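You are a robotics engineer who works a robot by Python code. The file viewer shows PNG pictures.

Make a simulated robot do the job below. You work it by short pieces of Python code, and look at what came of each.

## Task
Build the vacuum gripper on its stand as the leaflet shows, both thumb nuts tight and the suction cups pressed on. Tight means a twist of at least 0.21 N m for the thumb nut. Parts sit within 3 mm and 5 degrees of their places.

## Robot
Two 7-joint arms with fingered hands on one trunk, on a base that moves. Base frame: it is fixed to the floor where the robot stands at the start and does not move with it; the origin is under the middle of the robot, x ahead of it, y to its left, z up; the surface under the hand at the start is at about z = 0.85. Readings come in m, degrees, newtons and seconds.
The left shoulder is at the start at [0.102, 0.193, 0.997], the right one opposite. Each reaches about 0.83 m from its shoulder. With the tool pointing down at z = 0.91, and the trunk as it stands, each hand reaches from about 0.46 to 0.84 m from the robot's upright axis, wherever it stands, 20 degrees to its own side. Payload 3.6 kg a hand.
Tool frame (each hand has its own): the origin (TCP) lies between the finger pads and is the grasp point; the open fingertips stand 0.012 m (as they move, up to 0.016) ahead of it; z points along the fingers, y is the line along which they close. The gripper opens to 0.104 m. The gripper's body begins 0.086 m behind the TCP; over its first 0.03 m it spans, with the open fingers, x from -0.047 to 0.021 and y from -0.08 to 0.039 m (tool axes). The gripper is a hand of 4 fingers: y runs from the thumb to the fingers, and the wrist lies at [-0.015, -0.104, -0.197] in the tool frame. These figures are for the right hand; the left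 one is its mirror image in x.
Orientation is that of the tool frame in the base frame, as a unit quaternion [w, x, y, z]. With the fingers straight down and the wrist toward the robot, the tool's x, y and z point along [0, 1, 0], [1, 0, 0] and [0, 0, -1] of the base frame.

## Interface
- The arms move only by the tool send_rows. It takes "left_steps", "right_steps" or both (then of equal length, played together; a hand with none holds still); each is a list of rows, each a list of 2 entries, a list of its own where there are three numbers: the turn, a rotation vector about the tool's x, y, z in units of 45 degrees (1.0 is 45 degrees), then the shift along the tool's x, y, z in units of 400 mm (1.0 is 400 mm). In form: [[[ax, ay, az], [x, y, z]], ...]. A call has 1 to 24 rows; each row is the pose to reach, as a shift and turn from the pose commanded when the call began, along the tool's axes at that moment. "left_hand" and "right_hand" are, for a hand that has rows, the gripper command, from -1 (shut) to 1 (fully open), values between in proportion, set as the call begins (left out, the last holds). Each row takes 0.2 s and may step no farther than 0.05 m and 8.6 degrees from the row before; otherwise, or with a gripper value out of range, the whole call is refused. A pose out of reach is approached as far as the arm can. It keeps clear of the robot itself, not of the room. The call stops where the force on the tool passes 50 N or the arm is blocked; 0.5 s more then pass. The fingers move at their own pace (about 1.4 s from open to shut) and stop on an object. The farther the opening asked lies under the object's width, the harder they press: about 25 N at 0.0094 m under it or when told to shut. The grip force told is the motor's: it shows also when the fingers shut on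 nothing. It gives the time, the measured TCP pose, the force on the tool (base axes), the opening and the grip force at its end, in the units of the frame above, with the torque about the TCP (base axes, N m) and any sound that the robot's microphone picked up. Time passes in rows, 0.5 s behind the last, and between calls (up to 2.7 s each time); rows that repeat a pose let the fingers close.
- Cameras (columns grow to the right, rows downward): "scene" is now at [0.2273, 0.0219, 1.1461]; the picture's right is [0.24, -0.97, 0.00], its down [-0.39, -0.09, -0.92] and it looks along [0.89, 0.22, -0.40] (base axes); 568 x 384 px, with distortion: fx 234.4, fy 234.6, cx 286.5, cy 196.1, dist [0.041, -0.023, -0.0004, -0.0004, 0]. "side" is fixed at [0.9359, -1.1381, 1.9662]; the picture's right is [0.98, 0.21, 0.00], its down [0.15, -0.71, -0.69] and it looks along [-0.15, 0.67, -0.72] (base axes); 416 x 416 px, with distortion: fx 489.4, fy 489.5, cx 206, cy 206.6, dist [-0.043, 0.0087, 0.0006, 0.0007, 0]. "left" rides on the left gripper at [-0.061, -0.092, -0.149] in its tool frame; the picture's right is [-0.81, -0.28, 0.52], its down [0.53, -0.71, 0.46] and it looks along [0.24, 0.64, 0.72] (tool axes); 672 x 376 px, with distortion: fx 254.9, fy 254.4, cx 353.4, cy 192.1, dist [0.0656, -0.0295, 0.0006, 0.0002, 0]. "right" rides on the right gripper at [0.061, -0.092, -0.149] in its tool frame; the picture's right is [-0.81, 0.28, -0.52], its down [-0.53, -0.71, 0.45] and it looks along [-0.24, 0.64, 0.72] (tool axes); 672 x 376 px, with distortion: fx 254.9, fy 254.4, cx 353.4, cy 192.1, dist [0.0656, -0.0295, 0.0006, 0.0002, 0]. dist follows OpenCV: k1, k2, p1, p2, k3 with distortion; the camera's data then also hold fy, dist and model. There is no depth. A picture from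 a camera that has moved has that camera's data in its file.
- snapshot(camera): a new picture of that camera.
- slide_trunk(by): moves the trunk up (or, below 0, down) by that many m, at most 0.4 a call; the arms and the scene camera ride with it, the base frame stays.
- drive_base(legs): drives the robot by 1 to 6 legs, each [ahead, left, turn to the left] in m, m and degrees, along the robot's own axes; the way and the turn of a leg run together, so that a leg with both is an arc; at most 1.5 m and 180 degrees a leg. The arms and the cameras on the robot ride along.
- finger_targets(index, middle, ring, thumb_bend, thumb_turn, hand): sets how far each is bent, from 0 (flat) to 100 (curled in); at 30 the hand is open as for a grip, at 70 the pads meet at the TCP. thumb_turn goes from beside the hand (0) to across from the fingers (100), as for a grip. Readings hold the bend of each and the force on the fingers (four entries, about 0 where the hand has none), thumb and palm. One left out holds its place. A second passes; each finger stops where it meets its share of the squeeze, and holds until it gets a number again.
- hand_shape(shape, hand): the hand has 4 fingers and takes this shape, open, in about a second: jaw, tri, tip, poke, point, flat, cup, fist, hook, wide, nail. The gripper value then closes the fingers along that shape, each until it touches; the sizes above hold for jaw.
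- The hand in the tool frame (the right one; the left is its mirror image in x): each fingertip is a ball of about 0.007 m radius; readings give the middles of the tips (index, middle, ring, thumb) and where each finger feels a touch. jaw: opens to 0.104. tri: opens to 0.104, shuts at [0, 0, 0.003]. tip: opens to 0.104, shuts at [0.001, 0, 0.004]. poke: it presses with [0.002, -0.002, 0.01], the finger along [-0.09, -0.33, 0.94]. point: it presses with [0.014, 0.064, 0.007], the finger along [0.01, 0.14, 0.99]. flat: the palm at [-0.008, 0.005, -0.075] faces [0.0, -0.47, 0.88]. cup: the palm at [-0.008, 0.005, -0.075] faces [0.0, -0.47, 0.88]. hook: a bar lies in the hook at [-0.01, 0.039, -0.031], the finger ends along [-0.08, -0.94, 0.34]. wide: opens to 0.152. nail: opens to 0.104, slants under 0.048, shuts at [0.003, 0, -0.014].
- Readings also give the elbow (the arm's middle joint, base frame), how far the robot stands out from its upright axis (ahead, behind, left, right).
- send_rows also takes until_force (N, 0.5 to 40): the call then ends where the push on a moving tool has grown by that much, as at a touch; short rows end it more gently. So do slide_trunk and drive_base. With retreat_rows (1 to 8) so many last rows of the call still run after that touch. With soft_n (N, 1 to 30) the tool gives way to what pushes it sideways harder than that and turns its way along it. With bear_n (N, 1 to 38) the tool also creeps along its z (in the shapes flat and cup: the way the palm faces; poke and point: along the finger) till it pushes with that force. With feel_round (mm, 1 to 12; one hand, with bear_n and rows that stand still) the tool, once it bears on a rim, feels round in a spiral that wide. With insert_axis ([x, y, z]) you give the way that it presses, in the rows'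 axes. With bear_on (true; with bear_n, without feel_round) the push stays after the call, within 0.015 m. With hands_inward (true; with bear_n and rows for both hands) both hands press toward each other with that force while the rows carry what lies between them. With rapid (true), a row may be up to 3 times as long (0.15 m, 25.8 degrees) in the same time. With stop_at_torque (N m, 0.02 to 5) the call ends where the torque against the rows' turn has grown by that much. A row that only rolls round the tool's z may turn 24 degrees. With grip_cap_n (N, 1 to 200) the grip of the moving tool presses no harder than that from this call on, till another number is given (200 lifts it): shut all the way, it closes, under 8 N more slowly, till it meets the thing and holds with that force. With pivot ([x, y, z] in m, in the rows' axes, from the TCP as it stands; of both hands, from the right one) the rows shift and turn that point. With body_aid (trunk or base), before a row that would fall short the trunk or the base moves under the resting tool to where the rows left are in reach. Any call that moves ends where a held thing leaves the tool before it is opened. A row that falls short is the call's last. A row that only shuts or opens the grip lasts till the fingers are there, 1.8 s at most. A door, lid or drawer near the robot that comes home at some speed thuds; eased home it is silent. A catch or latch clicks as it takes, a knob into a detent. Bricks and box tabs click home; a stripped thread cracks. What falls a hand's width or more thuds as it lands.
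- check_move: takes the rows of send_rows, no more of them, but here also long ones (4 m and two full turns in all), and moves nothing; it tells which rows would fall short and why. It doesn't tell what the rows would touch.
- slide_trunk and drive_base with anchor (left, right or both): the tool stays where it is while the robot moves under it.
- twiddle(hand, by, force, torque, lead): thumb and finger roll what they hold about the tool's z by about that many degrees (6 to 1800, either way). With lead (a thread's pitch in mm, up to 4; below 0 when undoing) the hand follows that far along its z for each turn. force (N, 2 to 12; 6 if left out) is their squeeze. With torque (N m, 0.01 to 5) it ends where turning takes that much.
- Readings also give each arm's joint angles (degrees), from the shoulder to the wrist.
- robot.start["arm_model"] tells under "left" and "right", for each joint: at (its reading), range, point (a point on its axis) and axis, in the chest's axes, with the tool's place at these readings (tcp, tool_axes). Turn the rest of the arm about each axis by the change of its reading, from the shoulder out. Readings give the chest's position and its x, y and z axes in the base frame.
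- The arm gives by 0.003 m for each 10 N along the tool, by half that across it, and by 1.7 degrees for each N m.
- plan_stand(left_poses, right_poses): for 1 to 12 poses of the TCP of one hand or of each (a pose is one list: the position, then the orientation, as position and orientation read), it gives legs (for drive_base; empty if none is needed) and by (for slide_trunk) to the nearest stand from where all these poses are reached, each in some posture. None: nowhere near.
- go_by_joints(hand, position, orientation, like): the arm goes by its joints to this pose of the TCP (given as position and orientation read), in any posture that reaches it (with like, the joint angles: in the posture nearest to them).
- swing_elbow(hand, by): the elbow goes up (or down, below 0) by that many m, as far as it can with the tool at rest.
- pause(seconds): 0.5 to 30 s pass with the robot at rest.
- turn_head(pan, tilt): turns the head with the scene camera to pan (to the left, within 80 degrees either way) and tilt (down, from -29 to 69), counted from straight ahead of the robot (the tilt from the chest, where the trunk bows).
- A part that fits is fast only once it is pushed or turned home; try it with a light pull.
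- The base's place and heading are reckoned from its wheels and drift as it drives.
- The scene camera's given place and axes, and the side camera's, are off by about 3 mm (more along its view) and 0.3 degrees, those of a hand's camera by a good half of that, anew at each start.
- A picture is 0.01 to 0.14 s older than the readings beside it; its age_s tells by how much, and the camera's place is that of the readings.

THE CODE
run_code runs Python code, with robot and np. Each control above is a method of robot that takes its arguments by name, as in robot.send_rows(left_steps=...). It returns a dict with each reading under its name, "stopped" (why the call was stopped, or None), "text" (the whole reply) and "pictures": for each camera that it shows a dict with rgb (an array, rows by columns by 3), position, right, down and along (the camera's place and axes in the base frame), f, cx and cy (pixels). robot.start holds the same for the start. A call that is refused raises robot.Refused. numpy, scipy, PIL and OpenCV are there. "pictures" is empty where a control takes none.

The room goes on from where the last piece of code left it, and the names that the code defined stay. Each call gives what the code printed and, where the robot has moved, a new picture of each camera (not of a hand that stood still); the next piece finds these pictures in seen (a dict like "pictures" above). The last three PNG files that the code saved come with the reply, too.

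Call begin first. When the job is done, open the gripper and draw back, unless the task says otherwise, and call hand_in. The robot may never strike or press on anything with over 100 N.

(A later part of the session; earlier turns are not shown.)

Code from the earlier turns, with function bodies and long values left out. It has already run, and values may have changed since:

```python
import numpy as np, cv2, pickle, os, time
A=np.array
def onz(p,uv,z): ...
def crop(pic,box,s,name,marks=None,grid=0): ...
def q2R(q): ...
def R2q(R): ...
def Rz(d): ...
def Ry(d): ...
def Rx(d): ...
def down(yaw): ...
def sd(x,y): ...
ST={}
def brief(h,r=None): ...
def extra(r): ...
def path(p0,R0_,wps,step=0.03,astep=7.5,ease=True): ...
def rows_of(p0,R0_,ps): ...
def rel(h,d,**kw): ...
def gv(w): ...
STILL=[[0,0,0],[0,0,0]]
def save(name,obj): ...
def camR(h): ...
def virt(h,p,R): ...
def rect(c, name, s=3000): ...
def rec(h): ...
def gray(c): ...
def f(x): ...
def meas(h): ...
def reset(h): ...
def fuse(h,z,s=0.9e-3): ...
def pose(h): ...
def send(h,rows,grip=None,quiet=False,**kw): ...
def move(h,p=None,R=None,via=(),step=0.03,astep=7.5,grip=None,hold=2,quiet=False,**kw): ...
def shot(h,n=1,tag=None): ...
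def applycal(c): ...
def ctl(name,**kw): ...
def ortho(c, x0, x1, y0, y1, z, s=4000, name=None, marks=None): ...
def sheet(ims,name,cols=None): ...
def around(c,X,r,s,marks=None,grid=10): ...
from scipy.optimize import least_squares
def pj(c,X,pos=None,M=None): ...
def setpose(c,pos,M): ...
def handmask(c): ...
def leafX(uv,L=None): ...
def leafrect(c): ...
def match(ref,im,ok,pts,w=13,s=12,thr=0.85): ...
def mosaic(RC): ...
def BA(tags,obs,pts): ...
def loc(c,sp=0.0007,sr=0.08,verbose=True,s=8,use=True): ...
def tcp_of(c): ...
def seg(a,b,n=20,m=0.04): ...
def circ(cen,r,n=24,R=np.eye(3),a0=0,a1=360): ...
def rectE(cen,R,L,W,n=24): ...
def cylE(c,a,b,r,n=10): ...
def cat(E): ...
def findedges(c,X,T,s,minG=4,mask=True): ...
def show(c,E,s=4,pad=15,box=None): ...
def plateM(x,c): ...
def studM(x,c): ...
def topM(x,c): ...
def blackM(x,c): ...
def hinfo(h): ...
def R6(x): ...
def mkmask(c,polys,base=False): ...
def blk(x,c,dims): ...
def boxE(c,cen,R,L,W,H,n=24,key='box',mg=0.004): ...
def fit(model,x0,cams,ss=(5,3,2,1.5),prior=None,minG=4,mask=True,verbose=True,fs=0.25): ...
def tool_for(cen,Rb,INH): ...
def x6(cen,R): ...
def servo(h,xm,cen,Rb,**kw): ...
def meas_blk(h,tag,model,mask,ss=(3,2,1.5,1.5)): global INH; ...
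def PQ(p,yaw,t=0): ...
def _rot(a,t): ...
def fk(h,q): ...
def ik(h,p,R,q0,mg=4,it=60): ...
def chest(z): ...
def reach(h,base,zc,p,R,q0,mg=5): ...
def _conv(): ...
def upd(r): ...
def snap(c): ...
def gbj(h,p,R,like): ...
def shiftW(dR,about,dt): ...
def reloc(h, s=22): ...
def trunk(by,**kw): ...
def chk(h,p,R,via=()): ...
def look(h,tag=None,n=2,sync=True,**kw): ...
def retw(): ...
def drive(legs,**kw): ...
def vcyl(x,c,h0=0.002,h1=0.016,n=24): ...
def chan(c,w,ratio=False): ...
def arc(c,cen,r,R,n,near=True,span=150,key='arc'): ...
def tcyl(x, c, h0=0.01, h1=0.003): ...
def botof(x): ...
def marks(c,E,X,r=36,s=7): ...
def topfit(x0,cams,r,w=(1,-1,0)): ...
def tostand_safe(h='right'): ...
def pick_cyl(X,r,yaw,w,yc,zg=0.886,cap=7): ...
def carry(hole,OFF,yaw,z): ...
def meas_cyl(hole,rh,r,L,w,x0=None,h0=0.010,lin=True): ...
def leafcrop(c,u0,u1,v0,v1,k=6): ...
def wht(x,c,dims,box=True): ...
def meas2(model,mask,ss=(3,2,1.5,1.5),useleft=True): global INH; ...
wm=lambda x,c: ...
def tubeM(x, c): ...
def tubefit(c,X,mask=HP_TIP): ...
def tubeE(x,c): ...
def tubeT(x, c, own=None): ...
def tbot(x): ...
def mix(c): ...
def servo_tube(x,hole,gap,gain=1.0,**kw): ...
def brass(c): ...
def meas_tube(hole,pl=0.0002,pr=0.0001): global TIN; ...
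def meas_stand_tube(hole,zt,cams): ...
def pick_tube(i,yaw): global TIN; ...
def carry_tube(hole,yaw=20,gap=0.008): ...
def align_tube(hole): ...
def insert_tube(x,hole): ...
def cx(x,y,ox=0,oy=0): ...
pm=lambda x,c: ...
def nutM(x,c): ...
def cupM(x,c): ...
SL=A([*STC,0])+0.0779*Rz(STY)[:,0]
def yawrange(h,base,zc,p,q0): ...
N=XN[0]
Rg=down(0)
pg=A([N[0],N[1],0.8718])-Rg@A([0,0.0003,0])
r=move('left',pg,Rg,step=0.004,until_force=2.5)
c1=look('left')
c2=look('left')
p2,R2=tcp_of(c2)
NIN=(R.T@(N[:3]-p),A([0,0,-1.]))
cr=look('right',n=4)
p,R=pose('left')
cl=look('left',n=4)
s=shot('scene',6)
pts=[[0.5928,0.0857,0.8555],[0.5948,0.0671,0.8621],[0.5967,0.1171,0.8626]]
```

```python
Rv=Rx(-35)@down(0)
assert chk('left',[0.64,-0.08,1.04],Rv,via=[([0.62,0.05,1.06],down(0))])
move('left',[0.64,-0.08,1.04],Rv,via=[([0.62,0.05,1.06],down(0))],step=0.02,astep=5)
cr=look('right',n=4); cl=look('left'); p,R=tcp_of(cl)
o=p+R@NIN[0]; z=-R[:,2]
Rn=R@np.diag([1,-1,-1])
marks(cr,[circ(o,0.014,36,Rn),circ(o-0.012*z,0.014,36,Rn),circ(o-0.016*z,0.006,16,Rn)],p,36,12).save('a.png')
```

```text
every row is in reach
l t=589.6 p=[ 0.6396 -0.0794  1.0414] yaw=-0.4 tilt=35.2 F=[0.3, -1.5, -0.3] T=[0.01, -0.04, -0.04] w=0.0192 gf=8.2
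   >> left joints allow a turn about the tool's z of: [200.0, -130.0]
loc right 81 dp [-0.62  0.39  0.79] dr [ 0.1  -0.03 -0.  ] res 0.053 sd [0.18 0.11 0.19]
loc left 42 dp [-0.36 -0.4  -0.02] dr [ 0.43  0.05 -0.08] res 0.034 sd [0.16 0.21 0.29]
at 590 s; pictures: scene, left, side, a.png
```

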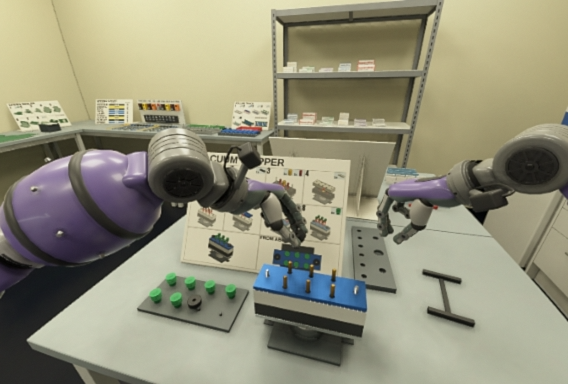

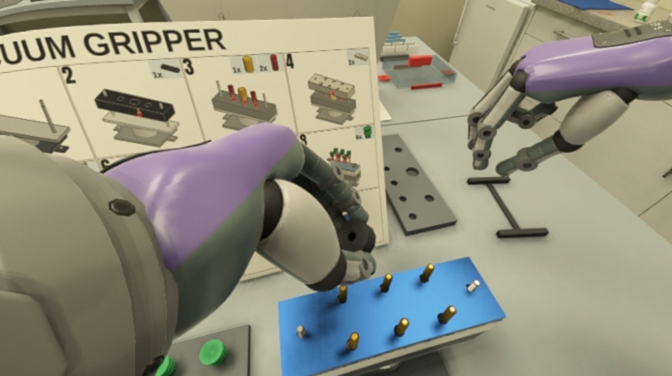

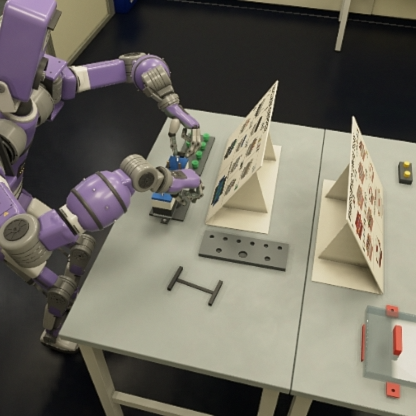

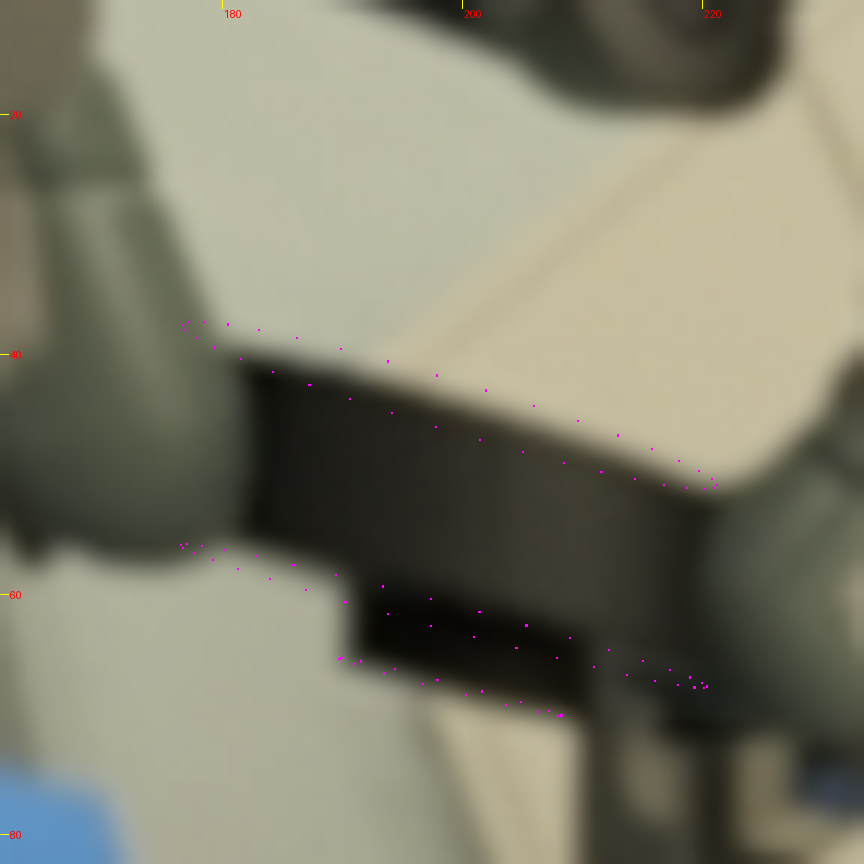

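```python
NIN=(NIN[0]+[0,0,0.0005],NIN[1]); NH=0.0155
def meas_nut(stud):
    global NIN
    cl=look('left',verbose=False); cr=look('right',verbose=False); p,R=tcp_of(cl); mkmask(cl,[]); mkmask(cr,[]); Rn=R@np.diag([1,-1,-1]); z=Rn[:,2]
    def M(x,c):
        o=A(x[:3]); return [circ(o,x[3],20,Rn),arc(c,o-0.0108*z,0.0138,Rn,10,True,70)]
    x=fit(M,[*(p+R@NIN[0]),0.003],[cl,cr],ss=(2.5,2,1.5,1.5),prior=[.001,.001,.0007,.0003],minG=2)
    NIN=(R.T@(x[:3]-p),NIN[1]); b=x[:3]-NH*z; print('  NIN',NIN[0],'axis',z,'d mm',1000*(A([stud[0],stud[1],0.979])-b))
    return b,[marks(c,M(x,c)+[circ([stud[0],stud[1],0.979],0.0019,12)],x[:3]-[0,0,0.008],30,9) for c in(cl,cr)]
stud=SL.copy(); Rt=down(0); pt=A([stud[0],stud[1],0.979+0.007+NH])-Rt@NIN[0]
move('left',pt,Rt,via=[(pt+[0,0,0.04],Rt)],step=0.01,astep=5)
b,ims=meas_nut(stud); sheet(ims,'a.png')
```

```text
l t=592.5 p=[ 0.6092 -0.0308  0.9998] yaw=0.2 tilt=0.2 F=[0.5, -0.7, 0.3] T=[-0.02, -0.01, 0.02] w=0.0202 gf=6.1
   >> left joints allow a turn about the tool's z of: [220.0, -130.0]
fit [0.61054, -0.03197, 1.00137, 0.00315] n 62 med 0.254 inl 0.9 sd [9e-05, 0.00012, 0.00013, 6e-05]
  NIN [-0.0002  0.0018 -0.002 ] axis [-0.0012 -0.0017  1.    ] d mm [-0.3521  1.4016 -6.8743]
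at 593 s; pictures: scene, left, side, a.png
```

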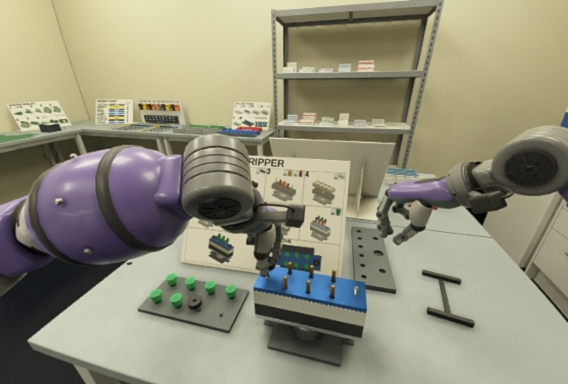

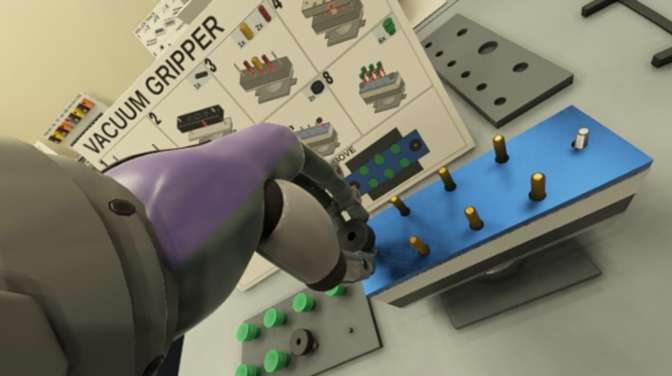

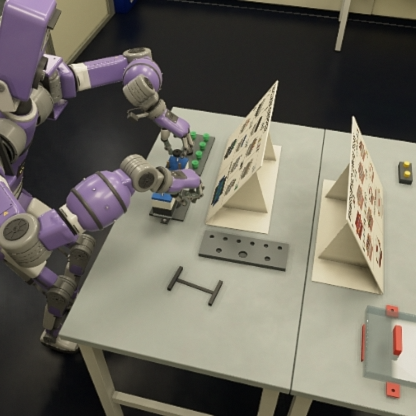

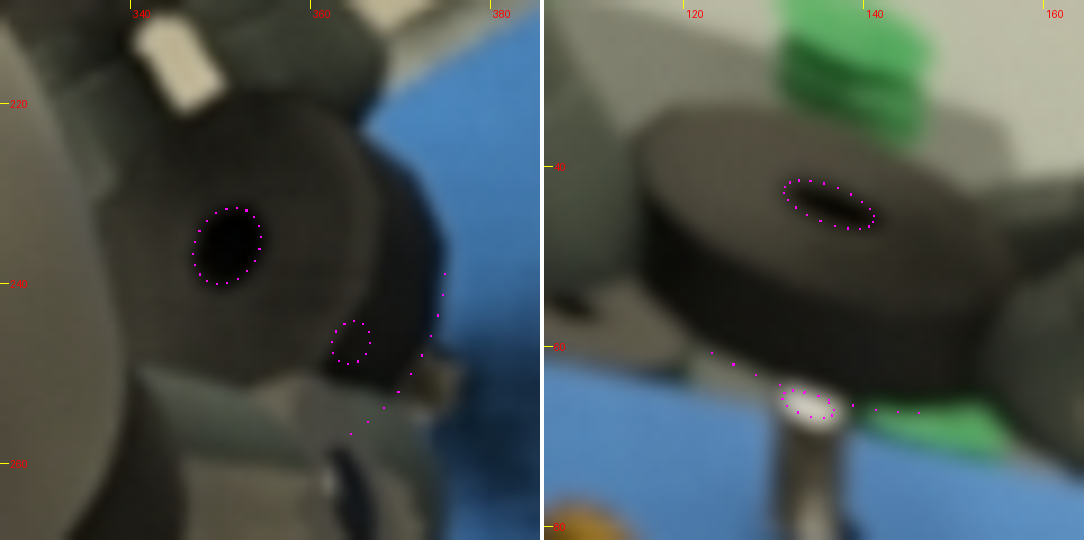

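```python
for k in range(3):
    d=A([stud[0],stud[1],0.979+0.003])-b
    rel('left',d,step=0.002,quiet=True); b,ims=meas_nut(stud)
    if np.linalg.norm(b[:2]-stud[:2])<0.0005: break
r=rel('left',[0,0,-0.010],step=0.0005,until_force=2.5); hinfo('left')
b,ims2=meas_nut(stud); sheet(ims+ims2,'a.png',2)
```

```text
fit [0.6112, -0.02987, 0.99709, 0.00318] n 58 med 0.199 inl 0.97 sd [8e-05, 0.00013, 0.00012, 6e-05]
  NIN [-0.0002  0.0019 -0.0018] axis [-0.0022 -0.0022  1.    ] d mm [-1.019  -0.703  -2.5915]
fit [0.61037, -0.03198, 0.99769, 0.00312] n 62 med 0.176 inl 0.84 sd [7e-05, 0.00011, 0.00011, 5e-05]
  NIN [-0.0007  0.0018 -0.002 ] axis [-0.0021 -0.0015  1.    ] d mm [-0.1964  1.4162 -3.1902]
fit [0.61005, -0.02959, 0.99758, 0.00319] n 62 med 0.193 inl 0.87 sd [8e-05, 0.00012, 0.00012, 6e-05]
  NIN [-0.0004  0.0018 -0.0017] axis [-0.0018 -0.0019  0.9999] d mm [ 0.1329 -0.9839 -3.0768]
l t=599.6 p=[ 0.6083 -0.0292  0.9858] yaw=0.2 tilt=0.2 F=[0.9, -0.2, 0.6] T=[-0.02, -0.01, 0.0] w=0.0204 gf=6.9
   >> left joints allow a turn about the tool's z of: [220.0, -130.0]
  tips [[-0.0085, 0.0169, 0.0038], [0.0091, 0.017, 0.0038], [0.0251, -0.0035, -0.0646], [-0.0004, -0.0184, 0.0037]] ff [3.2, 3.6, 0.1, 0.0, 6.6, 0.1] bend [62.0, 62.0, 100.0, 62.0, 100.0]
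fit [0.61013, -0.03015, 0.98729, 0.00315] n 58 med 0.148 inl 0.83 sd [8e-05, 0.00011, 0.00011, 5e-05]
  NIN [-0.0004  0.0019 -0.0019] axis [-0.0016 -0.0019  1.    ] d mm [ 0.0566 -0.421   7.2122]
at 600 s; pictures: scene, left, side, a.png
```

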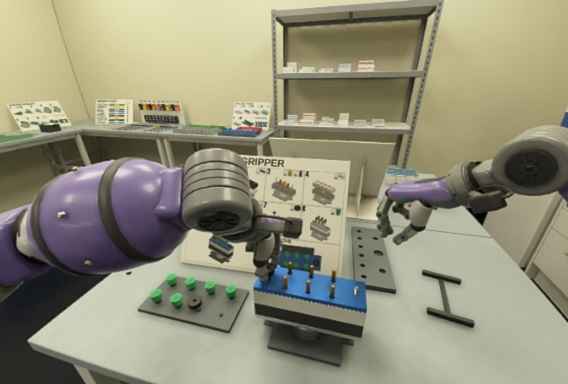

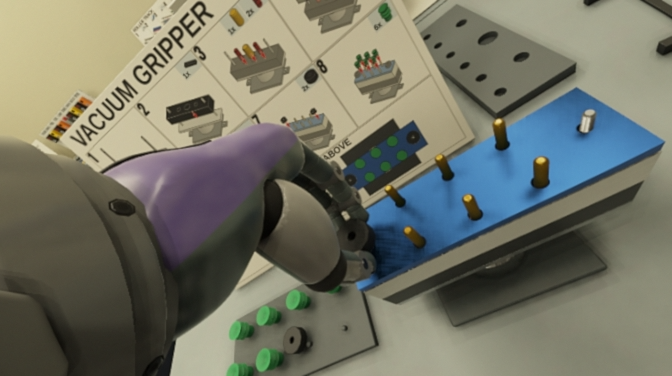

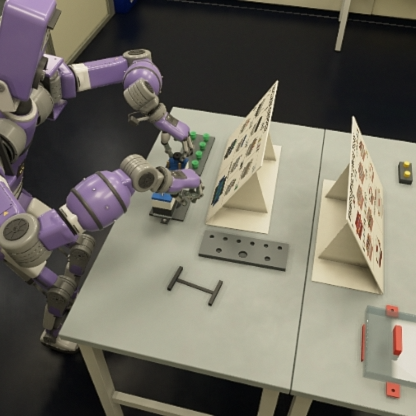

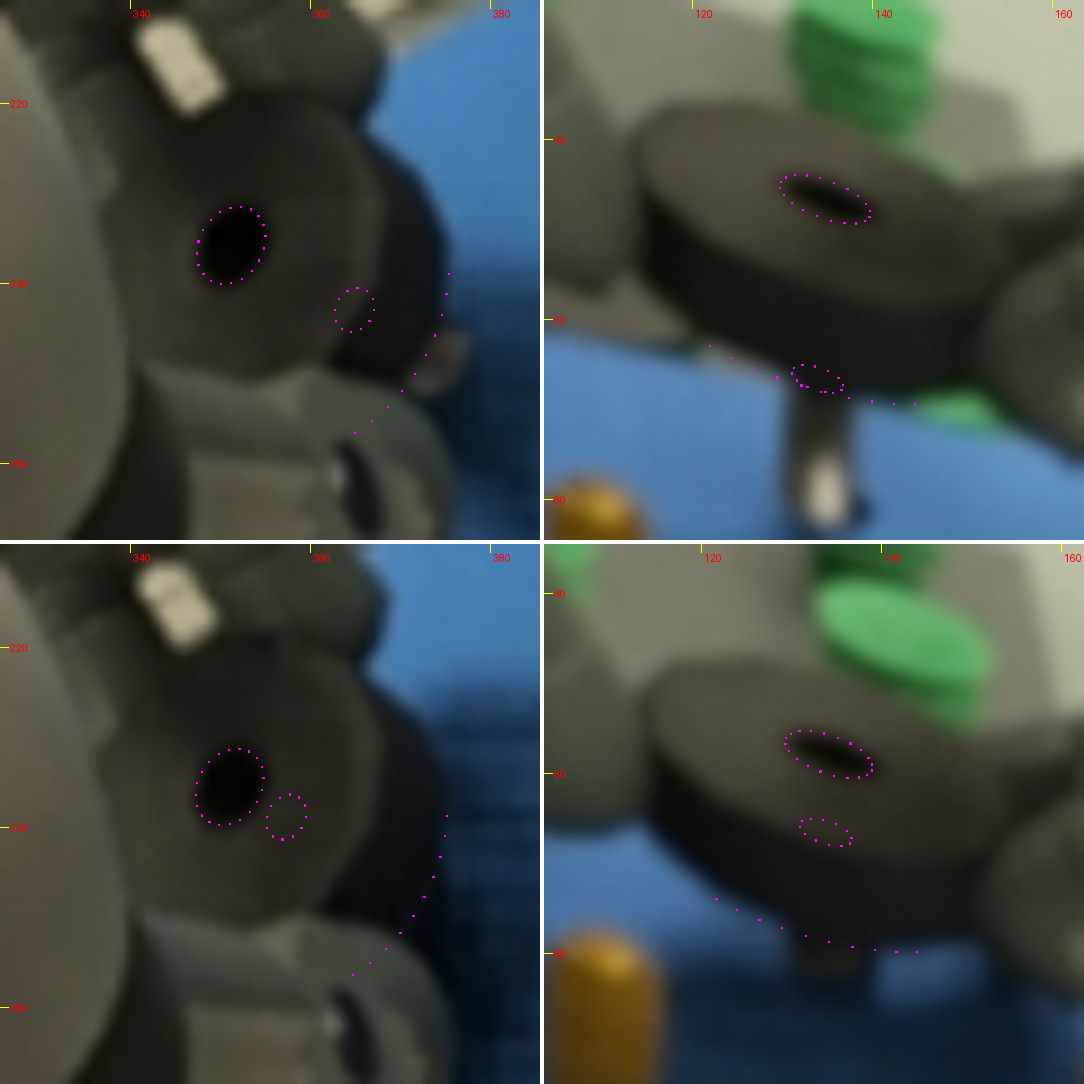

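```python
r=rel('left',[0,0,-0.007],step=0.0004,until_force=2.5); hinfo('left')
ctl('pause',seconds=1); brief('left')
b,ims2=meas_nut(stud); sheet(ims2,'a.png',2)
```

```text
l t=602.0 p=[ 0.6086 -0.03    0.9827] yaw=0.2 tilt=0.2 F=[0.1, -0.6, 1.0] T=[-0.05, -0.03, 0.01] w=0.0191 gf=8.1 STOP:stopped in row 9 (left hand): the force on the tool changed by as much as was asked; the commanded pose now lies on the row's line, as far along as the tool got
   >> left joints allow a turn about the tool's z of: [220.0, -130.0] | stopped in row 9 (left hand): the force on the tool changed by as much as was asked; the commanded pose now lies on the row's line, as far along as the tool got
  tips [[-0.0085, 0.0169, 0.0038], [0.0091, 0.017, 0.0038], [0.0251, -0.0035, -0.0646], [0.0006, -0.0174, 0.0026]] ff [4.7, 3.6, 0.0, 0.1, 7.3, 0.1] bend [62.0, 62.0, 100.0, 63.0, 100.0]
l t=603.0 p=[ 0.6086 -0.03    0.9827] yaw=0.2 tilt=0.2 F=[-0.1, -1.5, 0.5] T=[0.02, 0.02, 0.01] w=0.019 gf=6.0
fit [0.61027, -0.03034, 0.98468, 0.00314] n 57 med 0.178 inl 0.84 sd [8e-05, 0.00012, 0.00013, 5e-05]
  NIN [-0.0002  0.002  -0.0015] axis [-0.0016 -0.0018  1.    ] d mm [-0.0812 -0.2261  9.823 ]
at 603 s; pictures: scene, side, a.png
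```

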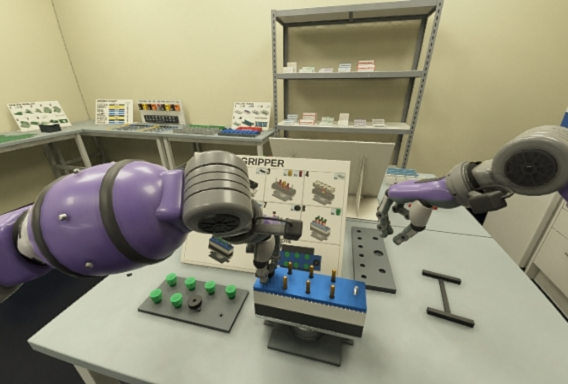

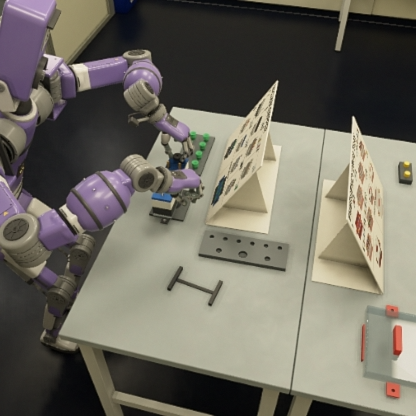

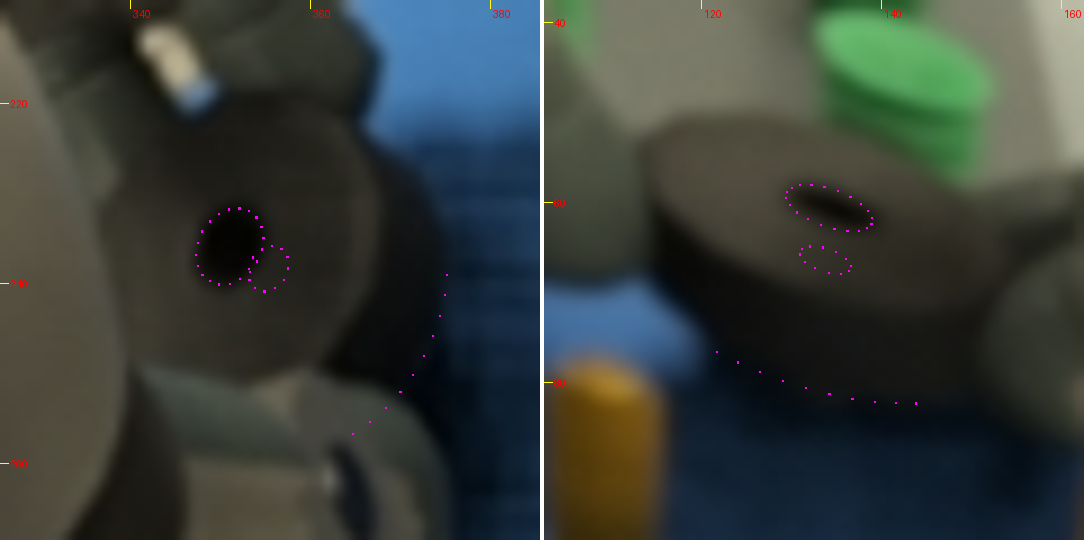

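```python
send('left',[STILL]*6,grip=gv(0.036),grip_cap_n=200,quiet=True)
rel('left',[0,0,0.025],step=0.005,quiet=True)
def nut_height(stud,z0):
    cl=look('left',verbose=False); cr=look('right',verbose=False); mkmask(cl,[]); mkmask(cr,[])
    def M(x,c): return [circ(x[:3],x[3],20)]
    x=fit(M,[stud[0],stud[1],z0,0.00315],[cl,cr],ss=(3,2,1.5,1.5),prior=[.0005,.0005,.005,.0002],minG=2)
    return x,[marks(c,M(x,c),x[:3]-[0,0,0.005],30,8) for c in(cl,cr)]
x0,ims=nut_height(stud,0.9847)
ctl('hand_shape',shape='tip',hand='left'); send('left',[STILL]*6,grip=gv(0.036),quiet=True); hinfo('left')
look('left',verbose=False); Rt=down(0)
move('left',[stud[0],stud[1]+0.0003,0.9838],Rt,step=0.004,until_force=3)
c=look('left'); p,R=tcp_of(c); print(R.T@(x0[:3]-p))
r=ctl('twiddle',hand='left',by=360,lead=1.0,torque=0.15); reset('left'); brief('left'); hinfo('left'); print(r['text'][:0])
x1,ims2=nut_height(stud,x0[2]-0.001); sheet(ims+ims2,'a.png',2)
```

```text
fit [0.61017, -0.0305, 0.98471, 0.00316] n 44 med 0.106 inl 0.84 sd [9e-05, 0.0001, 0.00012, 5e-05]
  tips [[0.0006, 0.0251, 0.0035], [0.0092, -0.0036, -0.0461], [0.0248, -0.0069, -0.0547], [-0.0002, -0.0248, 0.0026]] ff [0.0, 0.0, 0.0, 0.1, 0.0, 0.1] bend [55.0, 93.0, 95.0, 58.0, 100.0]
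l t=612.2 p=[ 0.6102 -0.0303  0.9839] yaw=0.2 tilt=0.2 F=[0.6, 0.0, 0.2] T=[0.01, 0.0, 0.02] w=0.0333 gf=0.1
   >> left joints allow a turn about the tool's z of: [220.0, -130.0]
loc left 54 dp [-0.15  0.86  0.76] dr [ 0.09 -0.03 -0.05] res 0.023 sd [0.13 0.16 0.26]
[-0.001   0.0002 -0.0001]
   >> fingers rolled: 358.0 | strokes: 11
l t=637.0 p=[ 0.6109 -0.0297  0.9832] yaw=0.2 tilt=0.2 F=[0.1, -0.7, 0.5] T=[0.07, -0.01, -0.03] w=0.0314 gf=0.0
  tips [[0.0004, 0.0245, 0.0034], [0.0079, -0.004, -0.0518], [0.0249, -0.0063, -0.0598], [-0.0007, -0.0235, 0.0036]] ff [0.1, 0.0, 0.0, 0.0, 0.0, 0.0] bend [57.0, 96.0, 98.0, 58.0, 100.0]

fit [0.61022, -0.03051, 0.98339, 0.00313] n 44 med 0.1 inl 0.93 sd [9e-05, 9e-05, 0.00012, 5e-05]
at 637 s; pictures: scene, left, side, a.png
```

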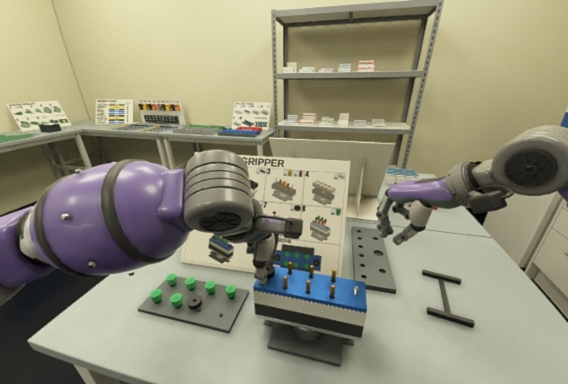

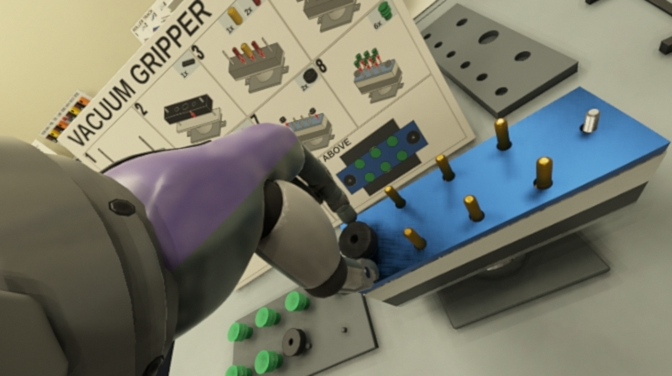

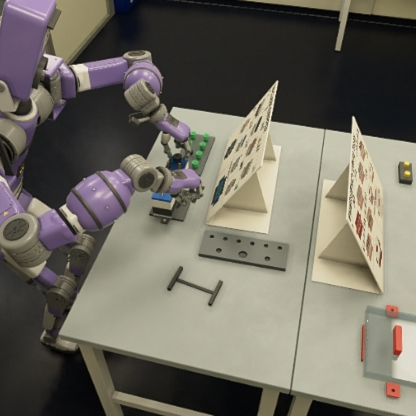

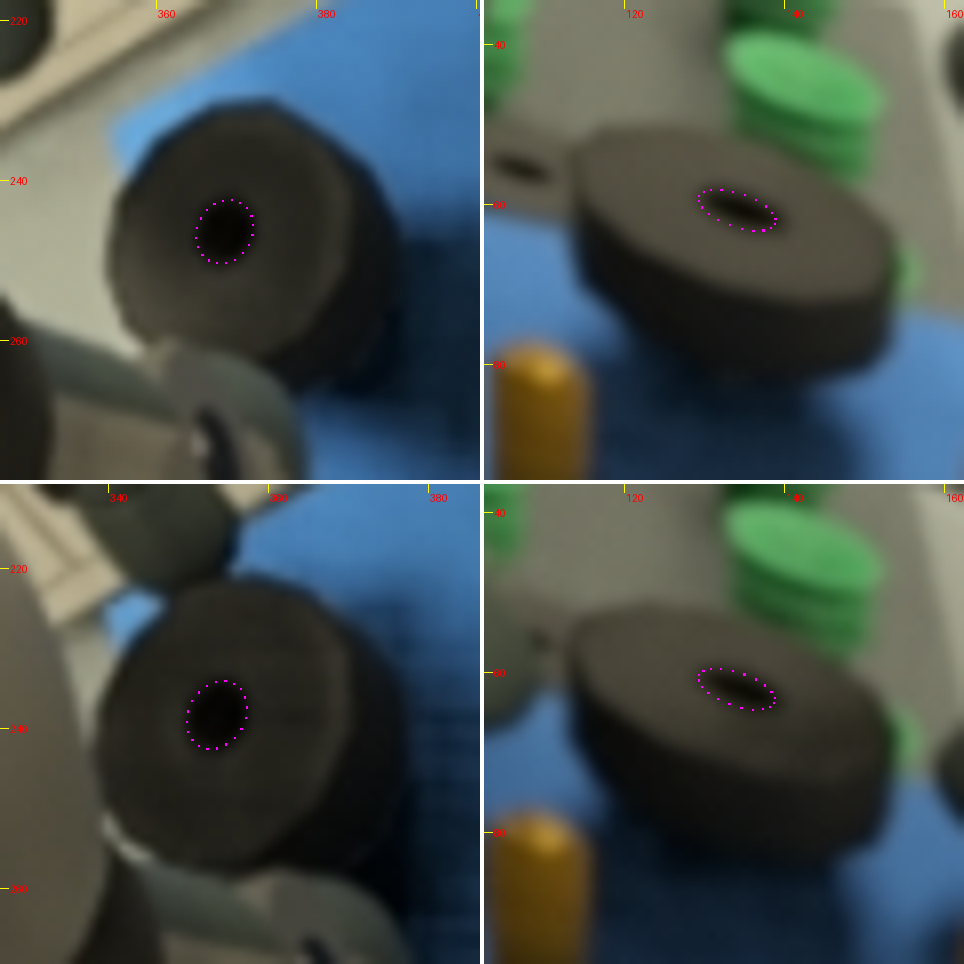

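```python
p,R=pose('left'); print(p)
move('left',[stud[0],stud[1]+0.0002,x1[2]-0.0006],Rt,step=0.002,quiet=True)
for k in range(3):
    r=ctl('twiddle',hand='left',by=540,lead=1.2,torque=0.12); reset('left'); brief('left')
    x1,ims2=nut_height(stud,x1[2]-0.001); print(pose('left')[0])
    if r['stopped'] or r['fingers rolled']<500: break
sheet(ims2,'a.png',2)
```

```text
[ 0.6102 -0.0297  0.9833]
   >> fingers rolled: 539.0 | strokes: 16
l t=672.0 p=[ 0.6104 -0.0318  0.9809] yaw=0.2 tilt=0.6 F=[0.1, 0.3, -0.6] T=[0.01, -0.03, 0.0] w=0.0289 gf=0.1
fit [0.61038, -0.03037, 0.98064, 0.0034] n 34 med 0.094 inl 0.91 sd [0.0001, 0.0001, 0.00017, 5e-05]
[ 0.6101 -0.0306  0.9809]
   >> fingers rolled: 537.0 | strokes: 21
l t=715.8 p=[ 0.61   -0.031   0.9818] yaw=-0.2 tilt=0.6 F=[-0.1, -0.2, 0.0] T=[0.01, 0.01, -0.02] w=0.0282 gf=0.0
fit [0.61125, -0.02976, 0.97822, 0.00345] n 34 med 0.245 inl 0.79 sd [0.00017, 0.00014, 0.00019, 6e-05]
[ 0.61   -0.0307  0.9819]
STOP the twist at the wrist rose to the torque asked for
   >> fingers rolled: 278.0 | strokes: 11
l t=754.2 p=[ 0.6118 -0.0299  0.9867] yaw=2.3 tilt=0.3 F=[0.3, 0.8, 0.5] T=[-0.02, 0.01, 0.0] w=0.0325 gf=0.0 STOP:the twist at the wrist rose to the torque asked for
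fit [0.61048, -0.03146, 0.97997, 0.00247] n 38 med 0.104 inl 0.71 sd [0.00012, 0.00013, 0.00013, 5e-05]
[ 0.6107 -0.0299  0.9851]
at 754 s; pictures: scene, side, a.png
```

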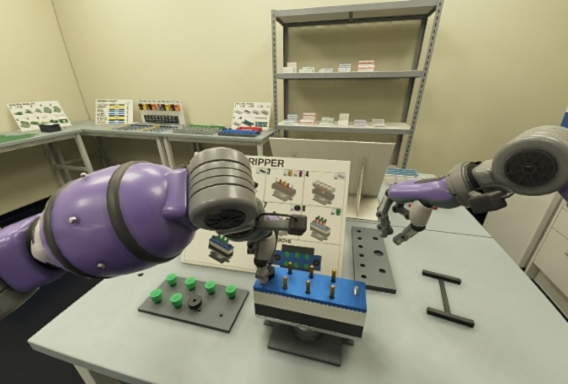

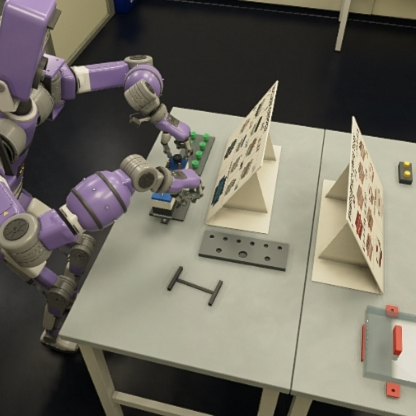

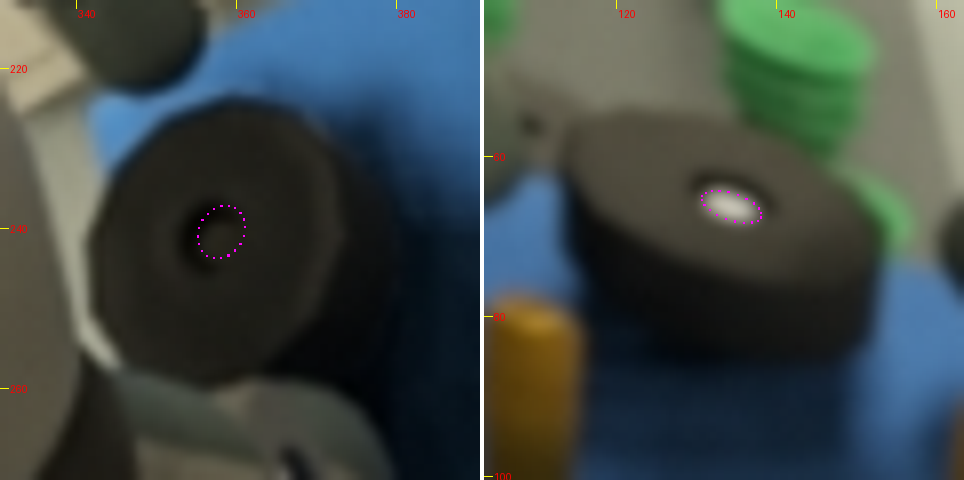

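```python
def torque(h='left',s=1.5):
    ctl('pause',seconds=s); T=[]
    for i in range(6):
        upd(robot.pause(seconds=0.5)); T.append(ST[h+'_torque']+ST[h+'_contact_force'])
    T=A(T); return T.mean(0)
rel('left',[0,0,0.025],step=0.005,quiet=True)
ctl('hand_shape',shape='tri',hand='left'); send('left',[STILL]*6,grip=gv(0.035),quiet=True)
Rt=down(25); pt=A([stud[0],stud[1],0.9805])-Rt@A([-0.0002,0.001,0])
move('left',pt+[0,0,0.02],Rt,quiet=True); look('left')
r=move('left',pt,Rt,step=0.002,until_force=3)
c=look('left'); p,R=tcp_of(c); print('stud in tool',R.T@(A([stud[0],stud[1],0.9803])-p))
T0=torque(); print('free',T0)
send('left',[STILL]*8,grip=-1,grip_cap_n=25); hinfo('left')
print('gripped',torque())
c=look('left'); cr=look('right'); sheet([marks(k,[circ([stud[0],stud[1],0.9803],0.014,36)],A([stud[0],stud[1],0.975]),40,7) for k in(c,cr)],'a.png')
```

```text
loc left 74 dp [0.96 0.34 0.44] dr [-0.14  0.01  0.16] res 0.035 sd [0.18 0.15 0.17]
l t=763.1 p=[ 0.6092 -0.0308  0.9804] yaw=24.8 tilt=0.0 F=[-1.1, -0.7, 0.4] T=[0.0, 0.01, -0.02] w=0.0329 gf=0.0
   >> left joints allow a turn about the tool's z of: [240.0, -90.0]
loc left 70 dp [-0.11 -0.67  0.26] dr [ 0.07 -0.03 -0.01] res 0.04 sd [0.18 0.15 0.17]
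stud in tool [0.     0.0015 0.0004]
free [-0.0083  0.0083  0.      0.0667 -0.0667  0.2333]
l t=770.4 p=[ 0.6088 -0.0312  0.9807] yaw=24.8 tilt=0.0 F=[-0.3, 2.4, 0.3] T=[-0.01, 0.01, -0.01] w=0.0173 gf=20.2
   >> left joints allow a turn about the tool's z of: [240.0, -90.0]
  tips [[-0.0093, 0.0171, 0.0039], [0.0093, 0.0161, 0.0043], [0.0246, -0.0037, -0.0653], [0.0001, -0.0173, 0.0029]] ff [9.9, 6.7, 0.1, 0.1, 16.1, 0.0] bend [62.0, 63.0, 100.0, 62.0, 100.0]
gripped [ 0.0067 -0.0117 -0.0317  0.1     1.3667  0.3167]
loc left 70 dp [ 0.27  0.09 -0.23] dr [ 0.07 -0.02 -0.01] res 0.042 sd [0.18 0.15 0.17]
loc right 93 dp [-0.34  0.33 -0.41] dr [ 0.12 -0.03 -0.01] res 0.061 sd [0.16 0.1  0.18]
at 775 s; pictures: scene, left, side, a.png
```

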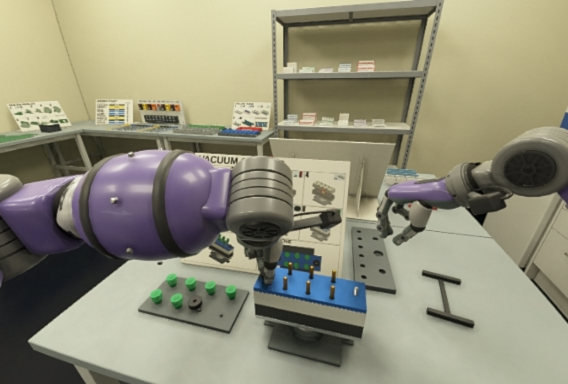

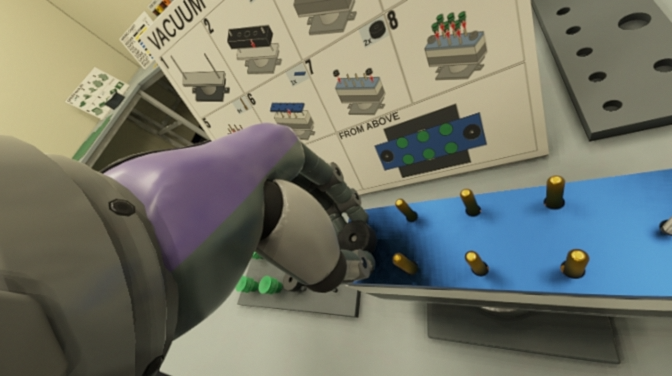

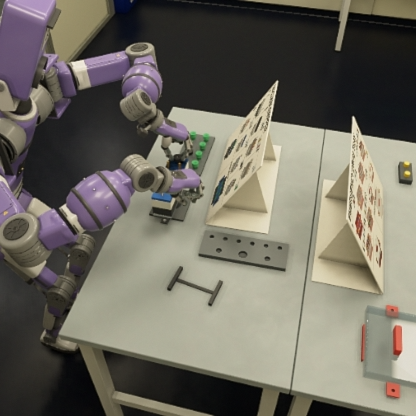

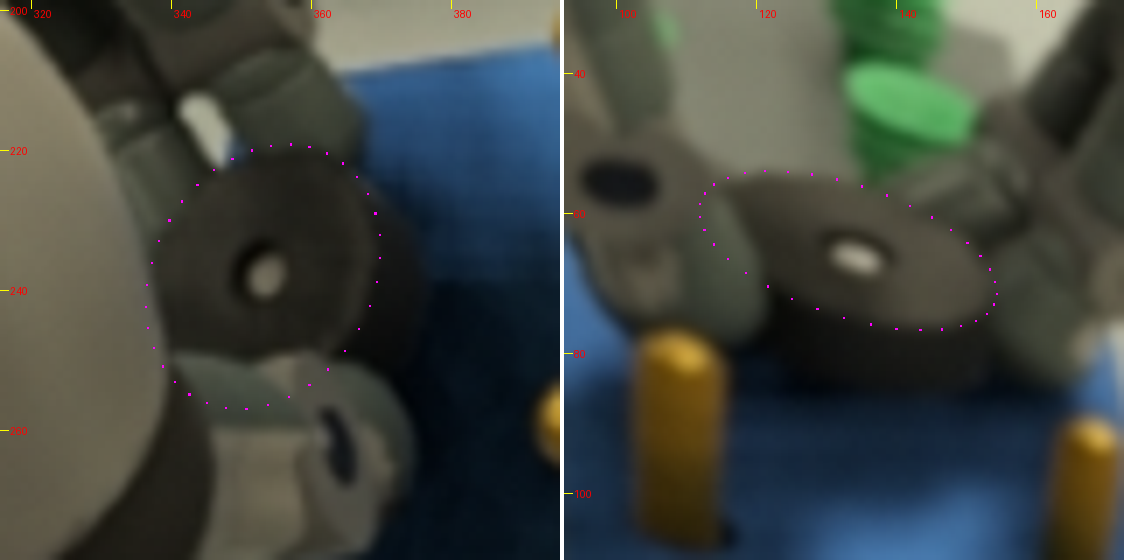

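```python
def turn(deg,stud,**kw):
    p,R=pose('left'); o=A([stud[0],stud[1],p[2]]); dR=Rz(-deg)
    return move('left',o+dR@(p-o),dR@R,astep=1.0,hold=1,quiet=True,**kw)
def yawof(h): R=pose(h)[1]; return np.degrees(np.arctan2(R[1,1],R[0,1]))
def tighten(stud,target=0.30,n=11,step=3):
    for k in range(n):
        r=turn(step,stud,stop_at_torque=0.25)
        T=torque(s=0.5); print(f"yaw {yawof('left'):.1f} Tz {T[2]:.3f} F {T[3:].round(1)} gf {ST['left_gripper_force']} w {ST['left_grip_width']}",ST['left_finger forces']); extra(r) if 'sound' in r['text'] else None
        if T[2]>=target or r['stopped']: break
    return T
T=tighten(stud)
c=look('left'); cr=look('right'); sheet([marks(k,[circ([stud[0],stud[1],0.9803],0.014,36)],A([stud[0],stud[1],0.975]),40,7) for k in(c,cr)],'a.png')
```

```text
yaw 22.1 Tz 0.048 F [-0.8  1.5  0.4] gf 17.1 w 0.0175 [9.9, 6.3, 0.1, 0.0, 15.6, 0.0]
yaw 19.1 Tz 0.110 F [-0.4  2.1 -0.4] gf 24.7 w 0.0169 [13.9, 10.7, 0.0, 0.0, 22.1, 0.0]
yaw 16.0 Tz 0.152 F [-0.3  0.4 -0.2] gf 25.2 w 0.0167 [12.9, 10.7, 0.0, 0.1, 22.0, 0.0]
yaw 13.5 Tz 0.192 F [0.1 2.9 0. ] gf 24.6 w 0.0175 [14.9, 12.9, 0.0, 0.0, 22.4, 0.0]
yaw 10.3 Tz 0.163 F [-0.2  2.2  0.1] gf 25.2 w 0.0174 [14.5, 11.3, 0.1, 0.1, 22.0, 0.0]
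yaw 7.1 Tz 0.167 F [0.1 0.1 0.2] gf 25.4 w 0.0171 [14.3, 11.1, 0.0, 0.0, 21.3, 0.1]
yaw 4.3 Tz 0.220 F [-0.2 -0.5 -0.1] gf 24.6 w 0.0171 [14.3, 11.7, 0.0, 0.0, 22.1, 0.1]
yaw 1.3 Tz 0.227 F [0.3 0.3 0. ] gf 24.7 w 0.0171 [13.8, 15.0, 0.0, 0.0, 22.1, 0.0]
yaw -1.9 Tz 0.215 F [0.6 0.2 0.2] gf 25.4 w 0.017 [14.3, 13.6, 0.0, 0.0, 22.2, 0.0]
yaw -4.8 Tz 0.168 F [2.2 2.3 0.1] gf 25.3 w 0.017 [11.6, 13.4, 0.1, 0.0, 20.9, 0.1]
yaw -7.8 Tz 0.178 F [ 2.4  2.2 -0.2] gf 24.7 w 0.018 [16.0, 13.8, 0.1, 0.0, 21.9, 0.0]
loc left 46 dp [ 0.02  0.12 -0.36] dr [ 0.07 -0.01 -0.01] res 0.024 sd [0.13 0.22 0.29]
loc right 93 dp [-0.05 -0.05 -0.51] dr [ 0.13 -0.03 -0.01] res 0.055 sd [0.16 0.1  0.18]
at 825 s; pictures: scene, left, side, a.png
```

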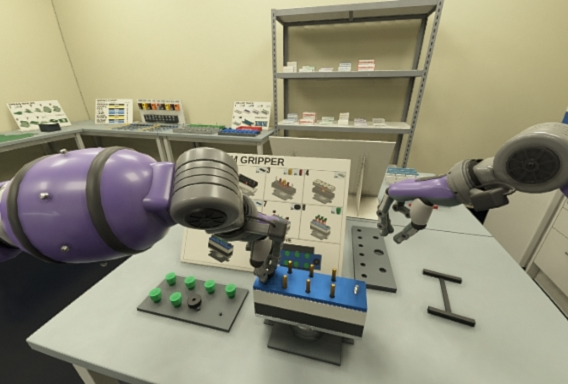

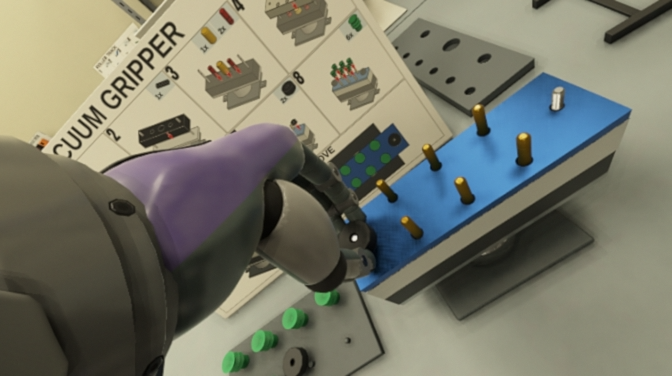

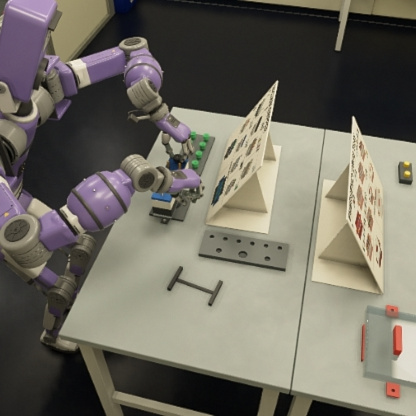

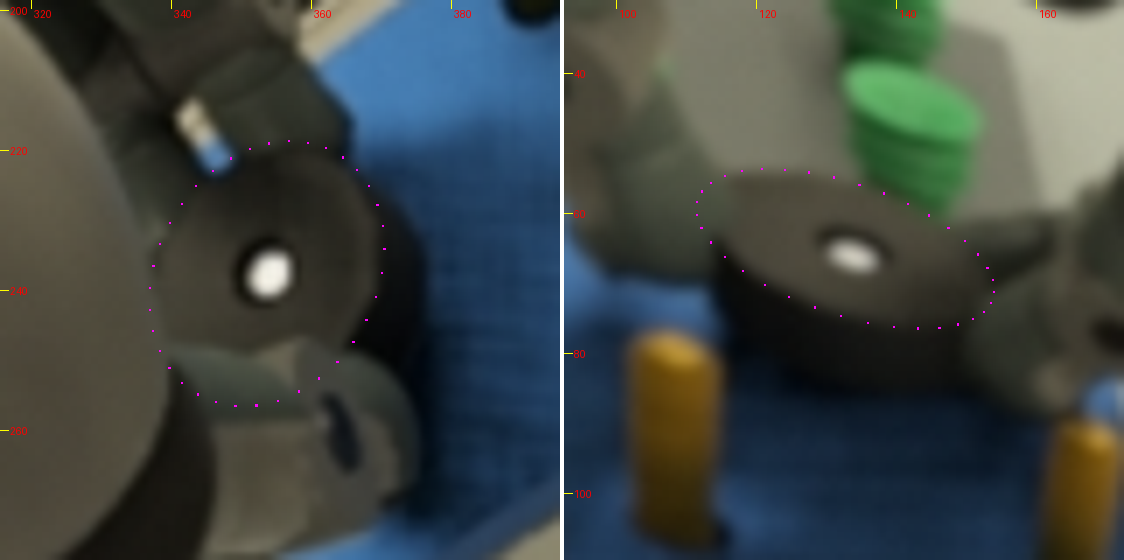

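```python
def phase(c,stud,ztop=0.9803,span=100,far=False):
    o=A([stud[0],stud[1],ztop-(0.001 if far else 0.0102)])
    X,T_=arc(c,o,0.0138,np.eye(3),60,not far,span); mkmask(c,[])
    uv,nrm,ok,g=findedges(c,X,T_,2.0,3)
    W=onz(c,uv,o[2])[:,:2]-o[:2]; th=np.arctan2(W[:,1],W[:,0]); rr=np.linalg.norm(W,axis=1); th,rr=th[ok],rr[ok]
    Am=np.c_[np.ones_like(th),np.cos(th),np.sin(th),np.cos(12*th),np.sin(12*th)]
    s=least_squares(lambda k:(Am@k-rr)*1e4,np.linalg.lstsq(Am,rr,rcond=None)[0],loss='soft_l1',x_scale=1e-3); k=s.x
    return round(float(np.degrees(np.arctan2(k[4],k[3]))/12%30),1),round(1000*float(np.hypot(k[3],k[4])),3),int(ok.sum()),round(float(np.std(s.fun))/10,3)
for k in range(4):
    c=look('left',n=5,verbose=False); cr=look('right',n=5,verbose=False); T=torque(s=0.5)
    print(f"yaw {yawof('left'):.1f} Tz {T[2]:.3f}",'L',phase(c,stud,span=75),'R far',phase(cr,stud,far=True,span=70),'R near',phase(cr,stud,span=80))
    if k<3: turn(2.5,stud,stop_at_torque=0.25)
```

```text
yaw -7.8 Tz 0.207 L (11.9, 0.244, 31, 0.552) R far (10.3, 0.198, 57, 0.246) R near (29.0, 0.254, 27, 0.133)
yaw -10.0 Tz 0.220 L (12.1, 0.64, 29, 0.185) R far (11.7, 0.168, 56, 0.195) R near (10.5, 0.102, 26, 0.011)
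yaw -12.6 Tz 0.182 L (8.4, 0.487, 41, 0.168) R far (13.6, 0.121, 57, 0.34) R near (23.3, 0.322, 29, 0.307)
yaw -15.3 Tz 0.228 L (4.7, 0.557, 45, 0.168) R far (7.5, 0.23, 56, 0.244) R near (0.1, 0.458, 28, 0.341)
at 842 s; pictures: scene, left, side
```

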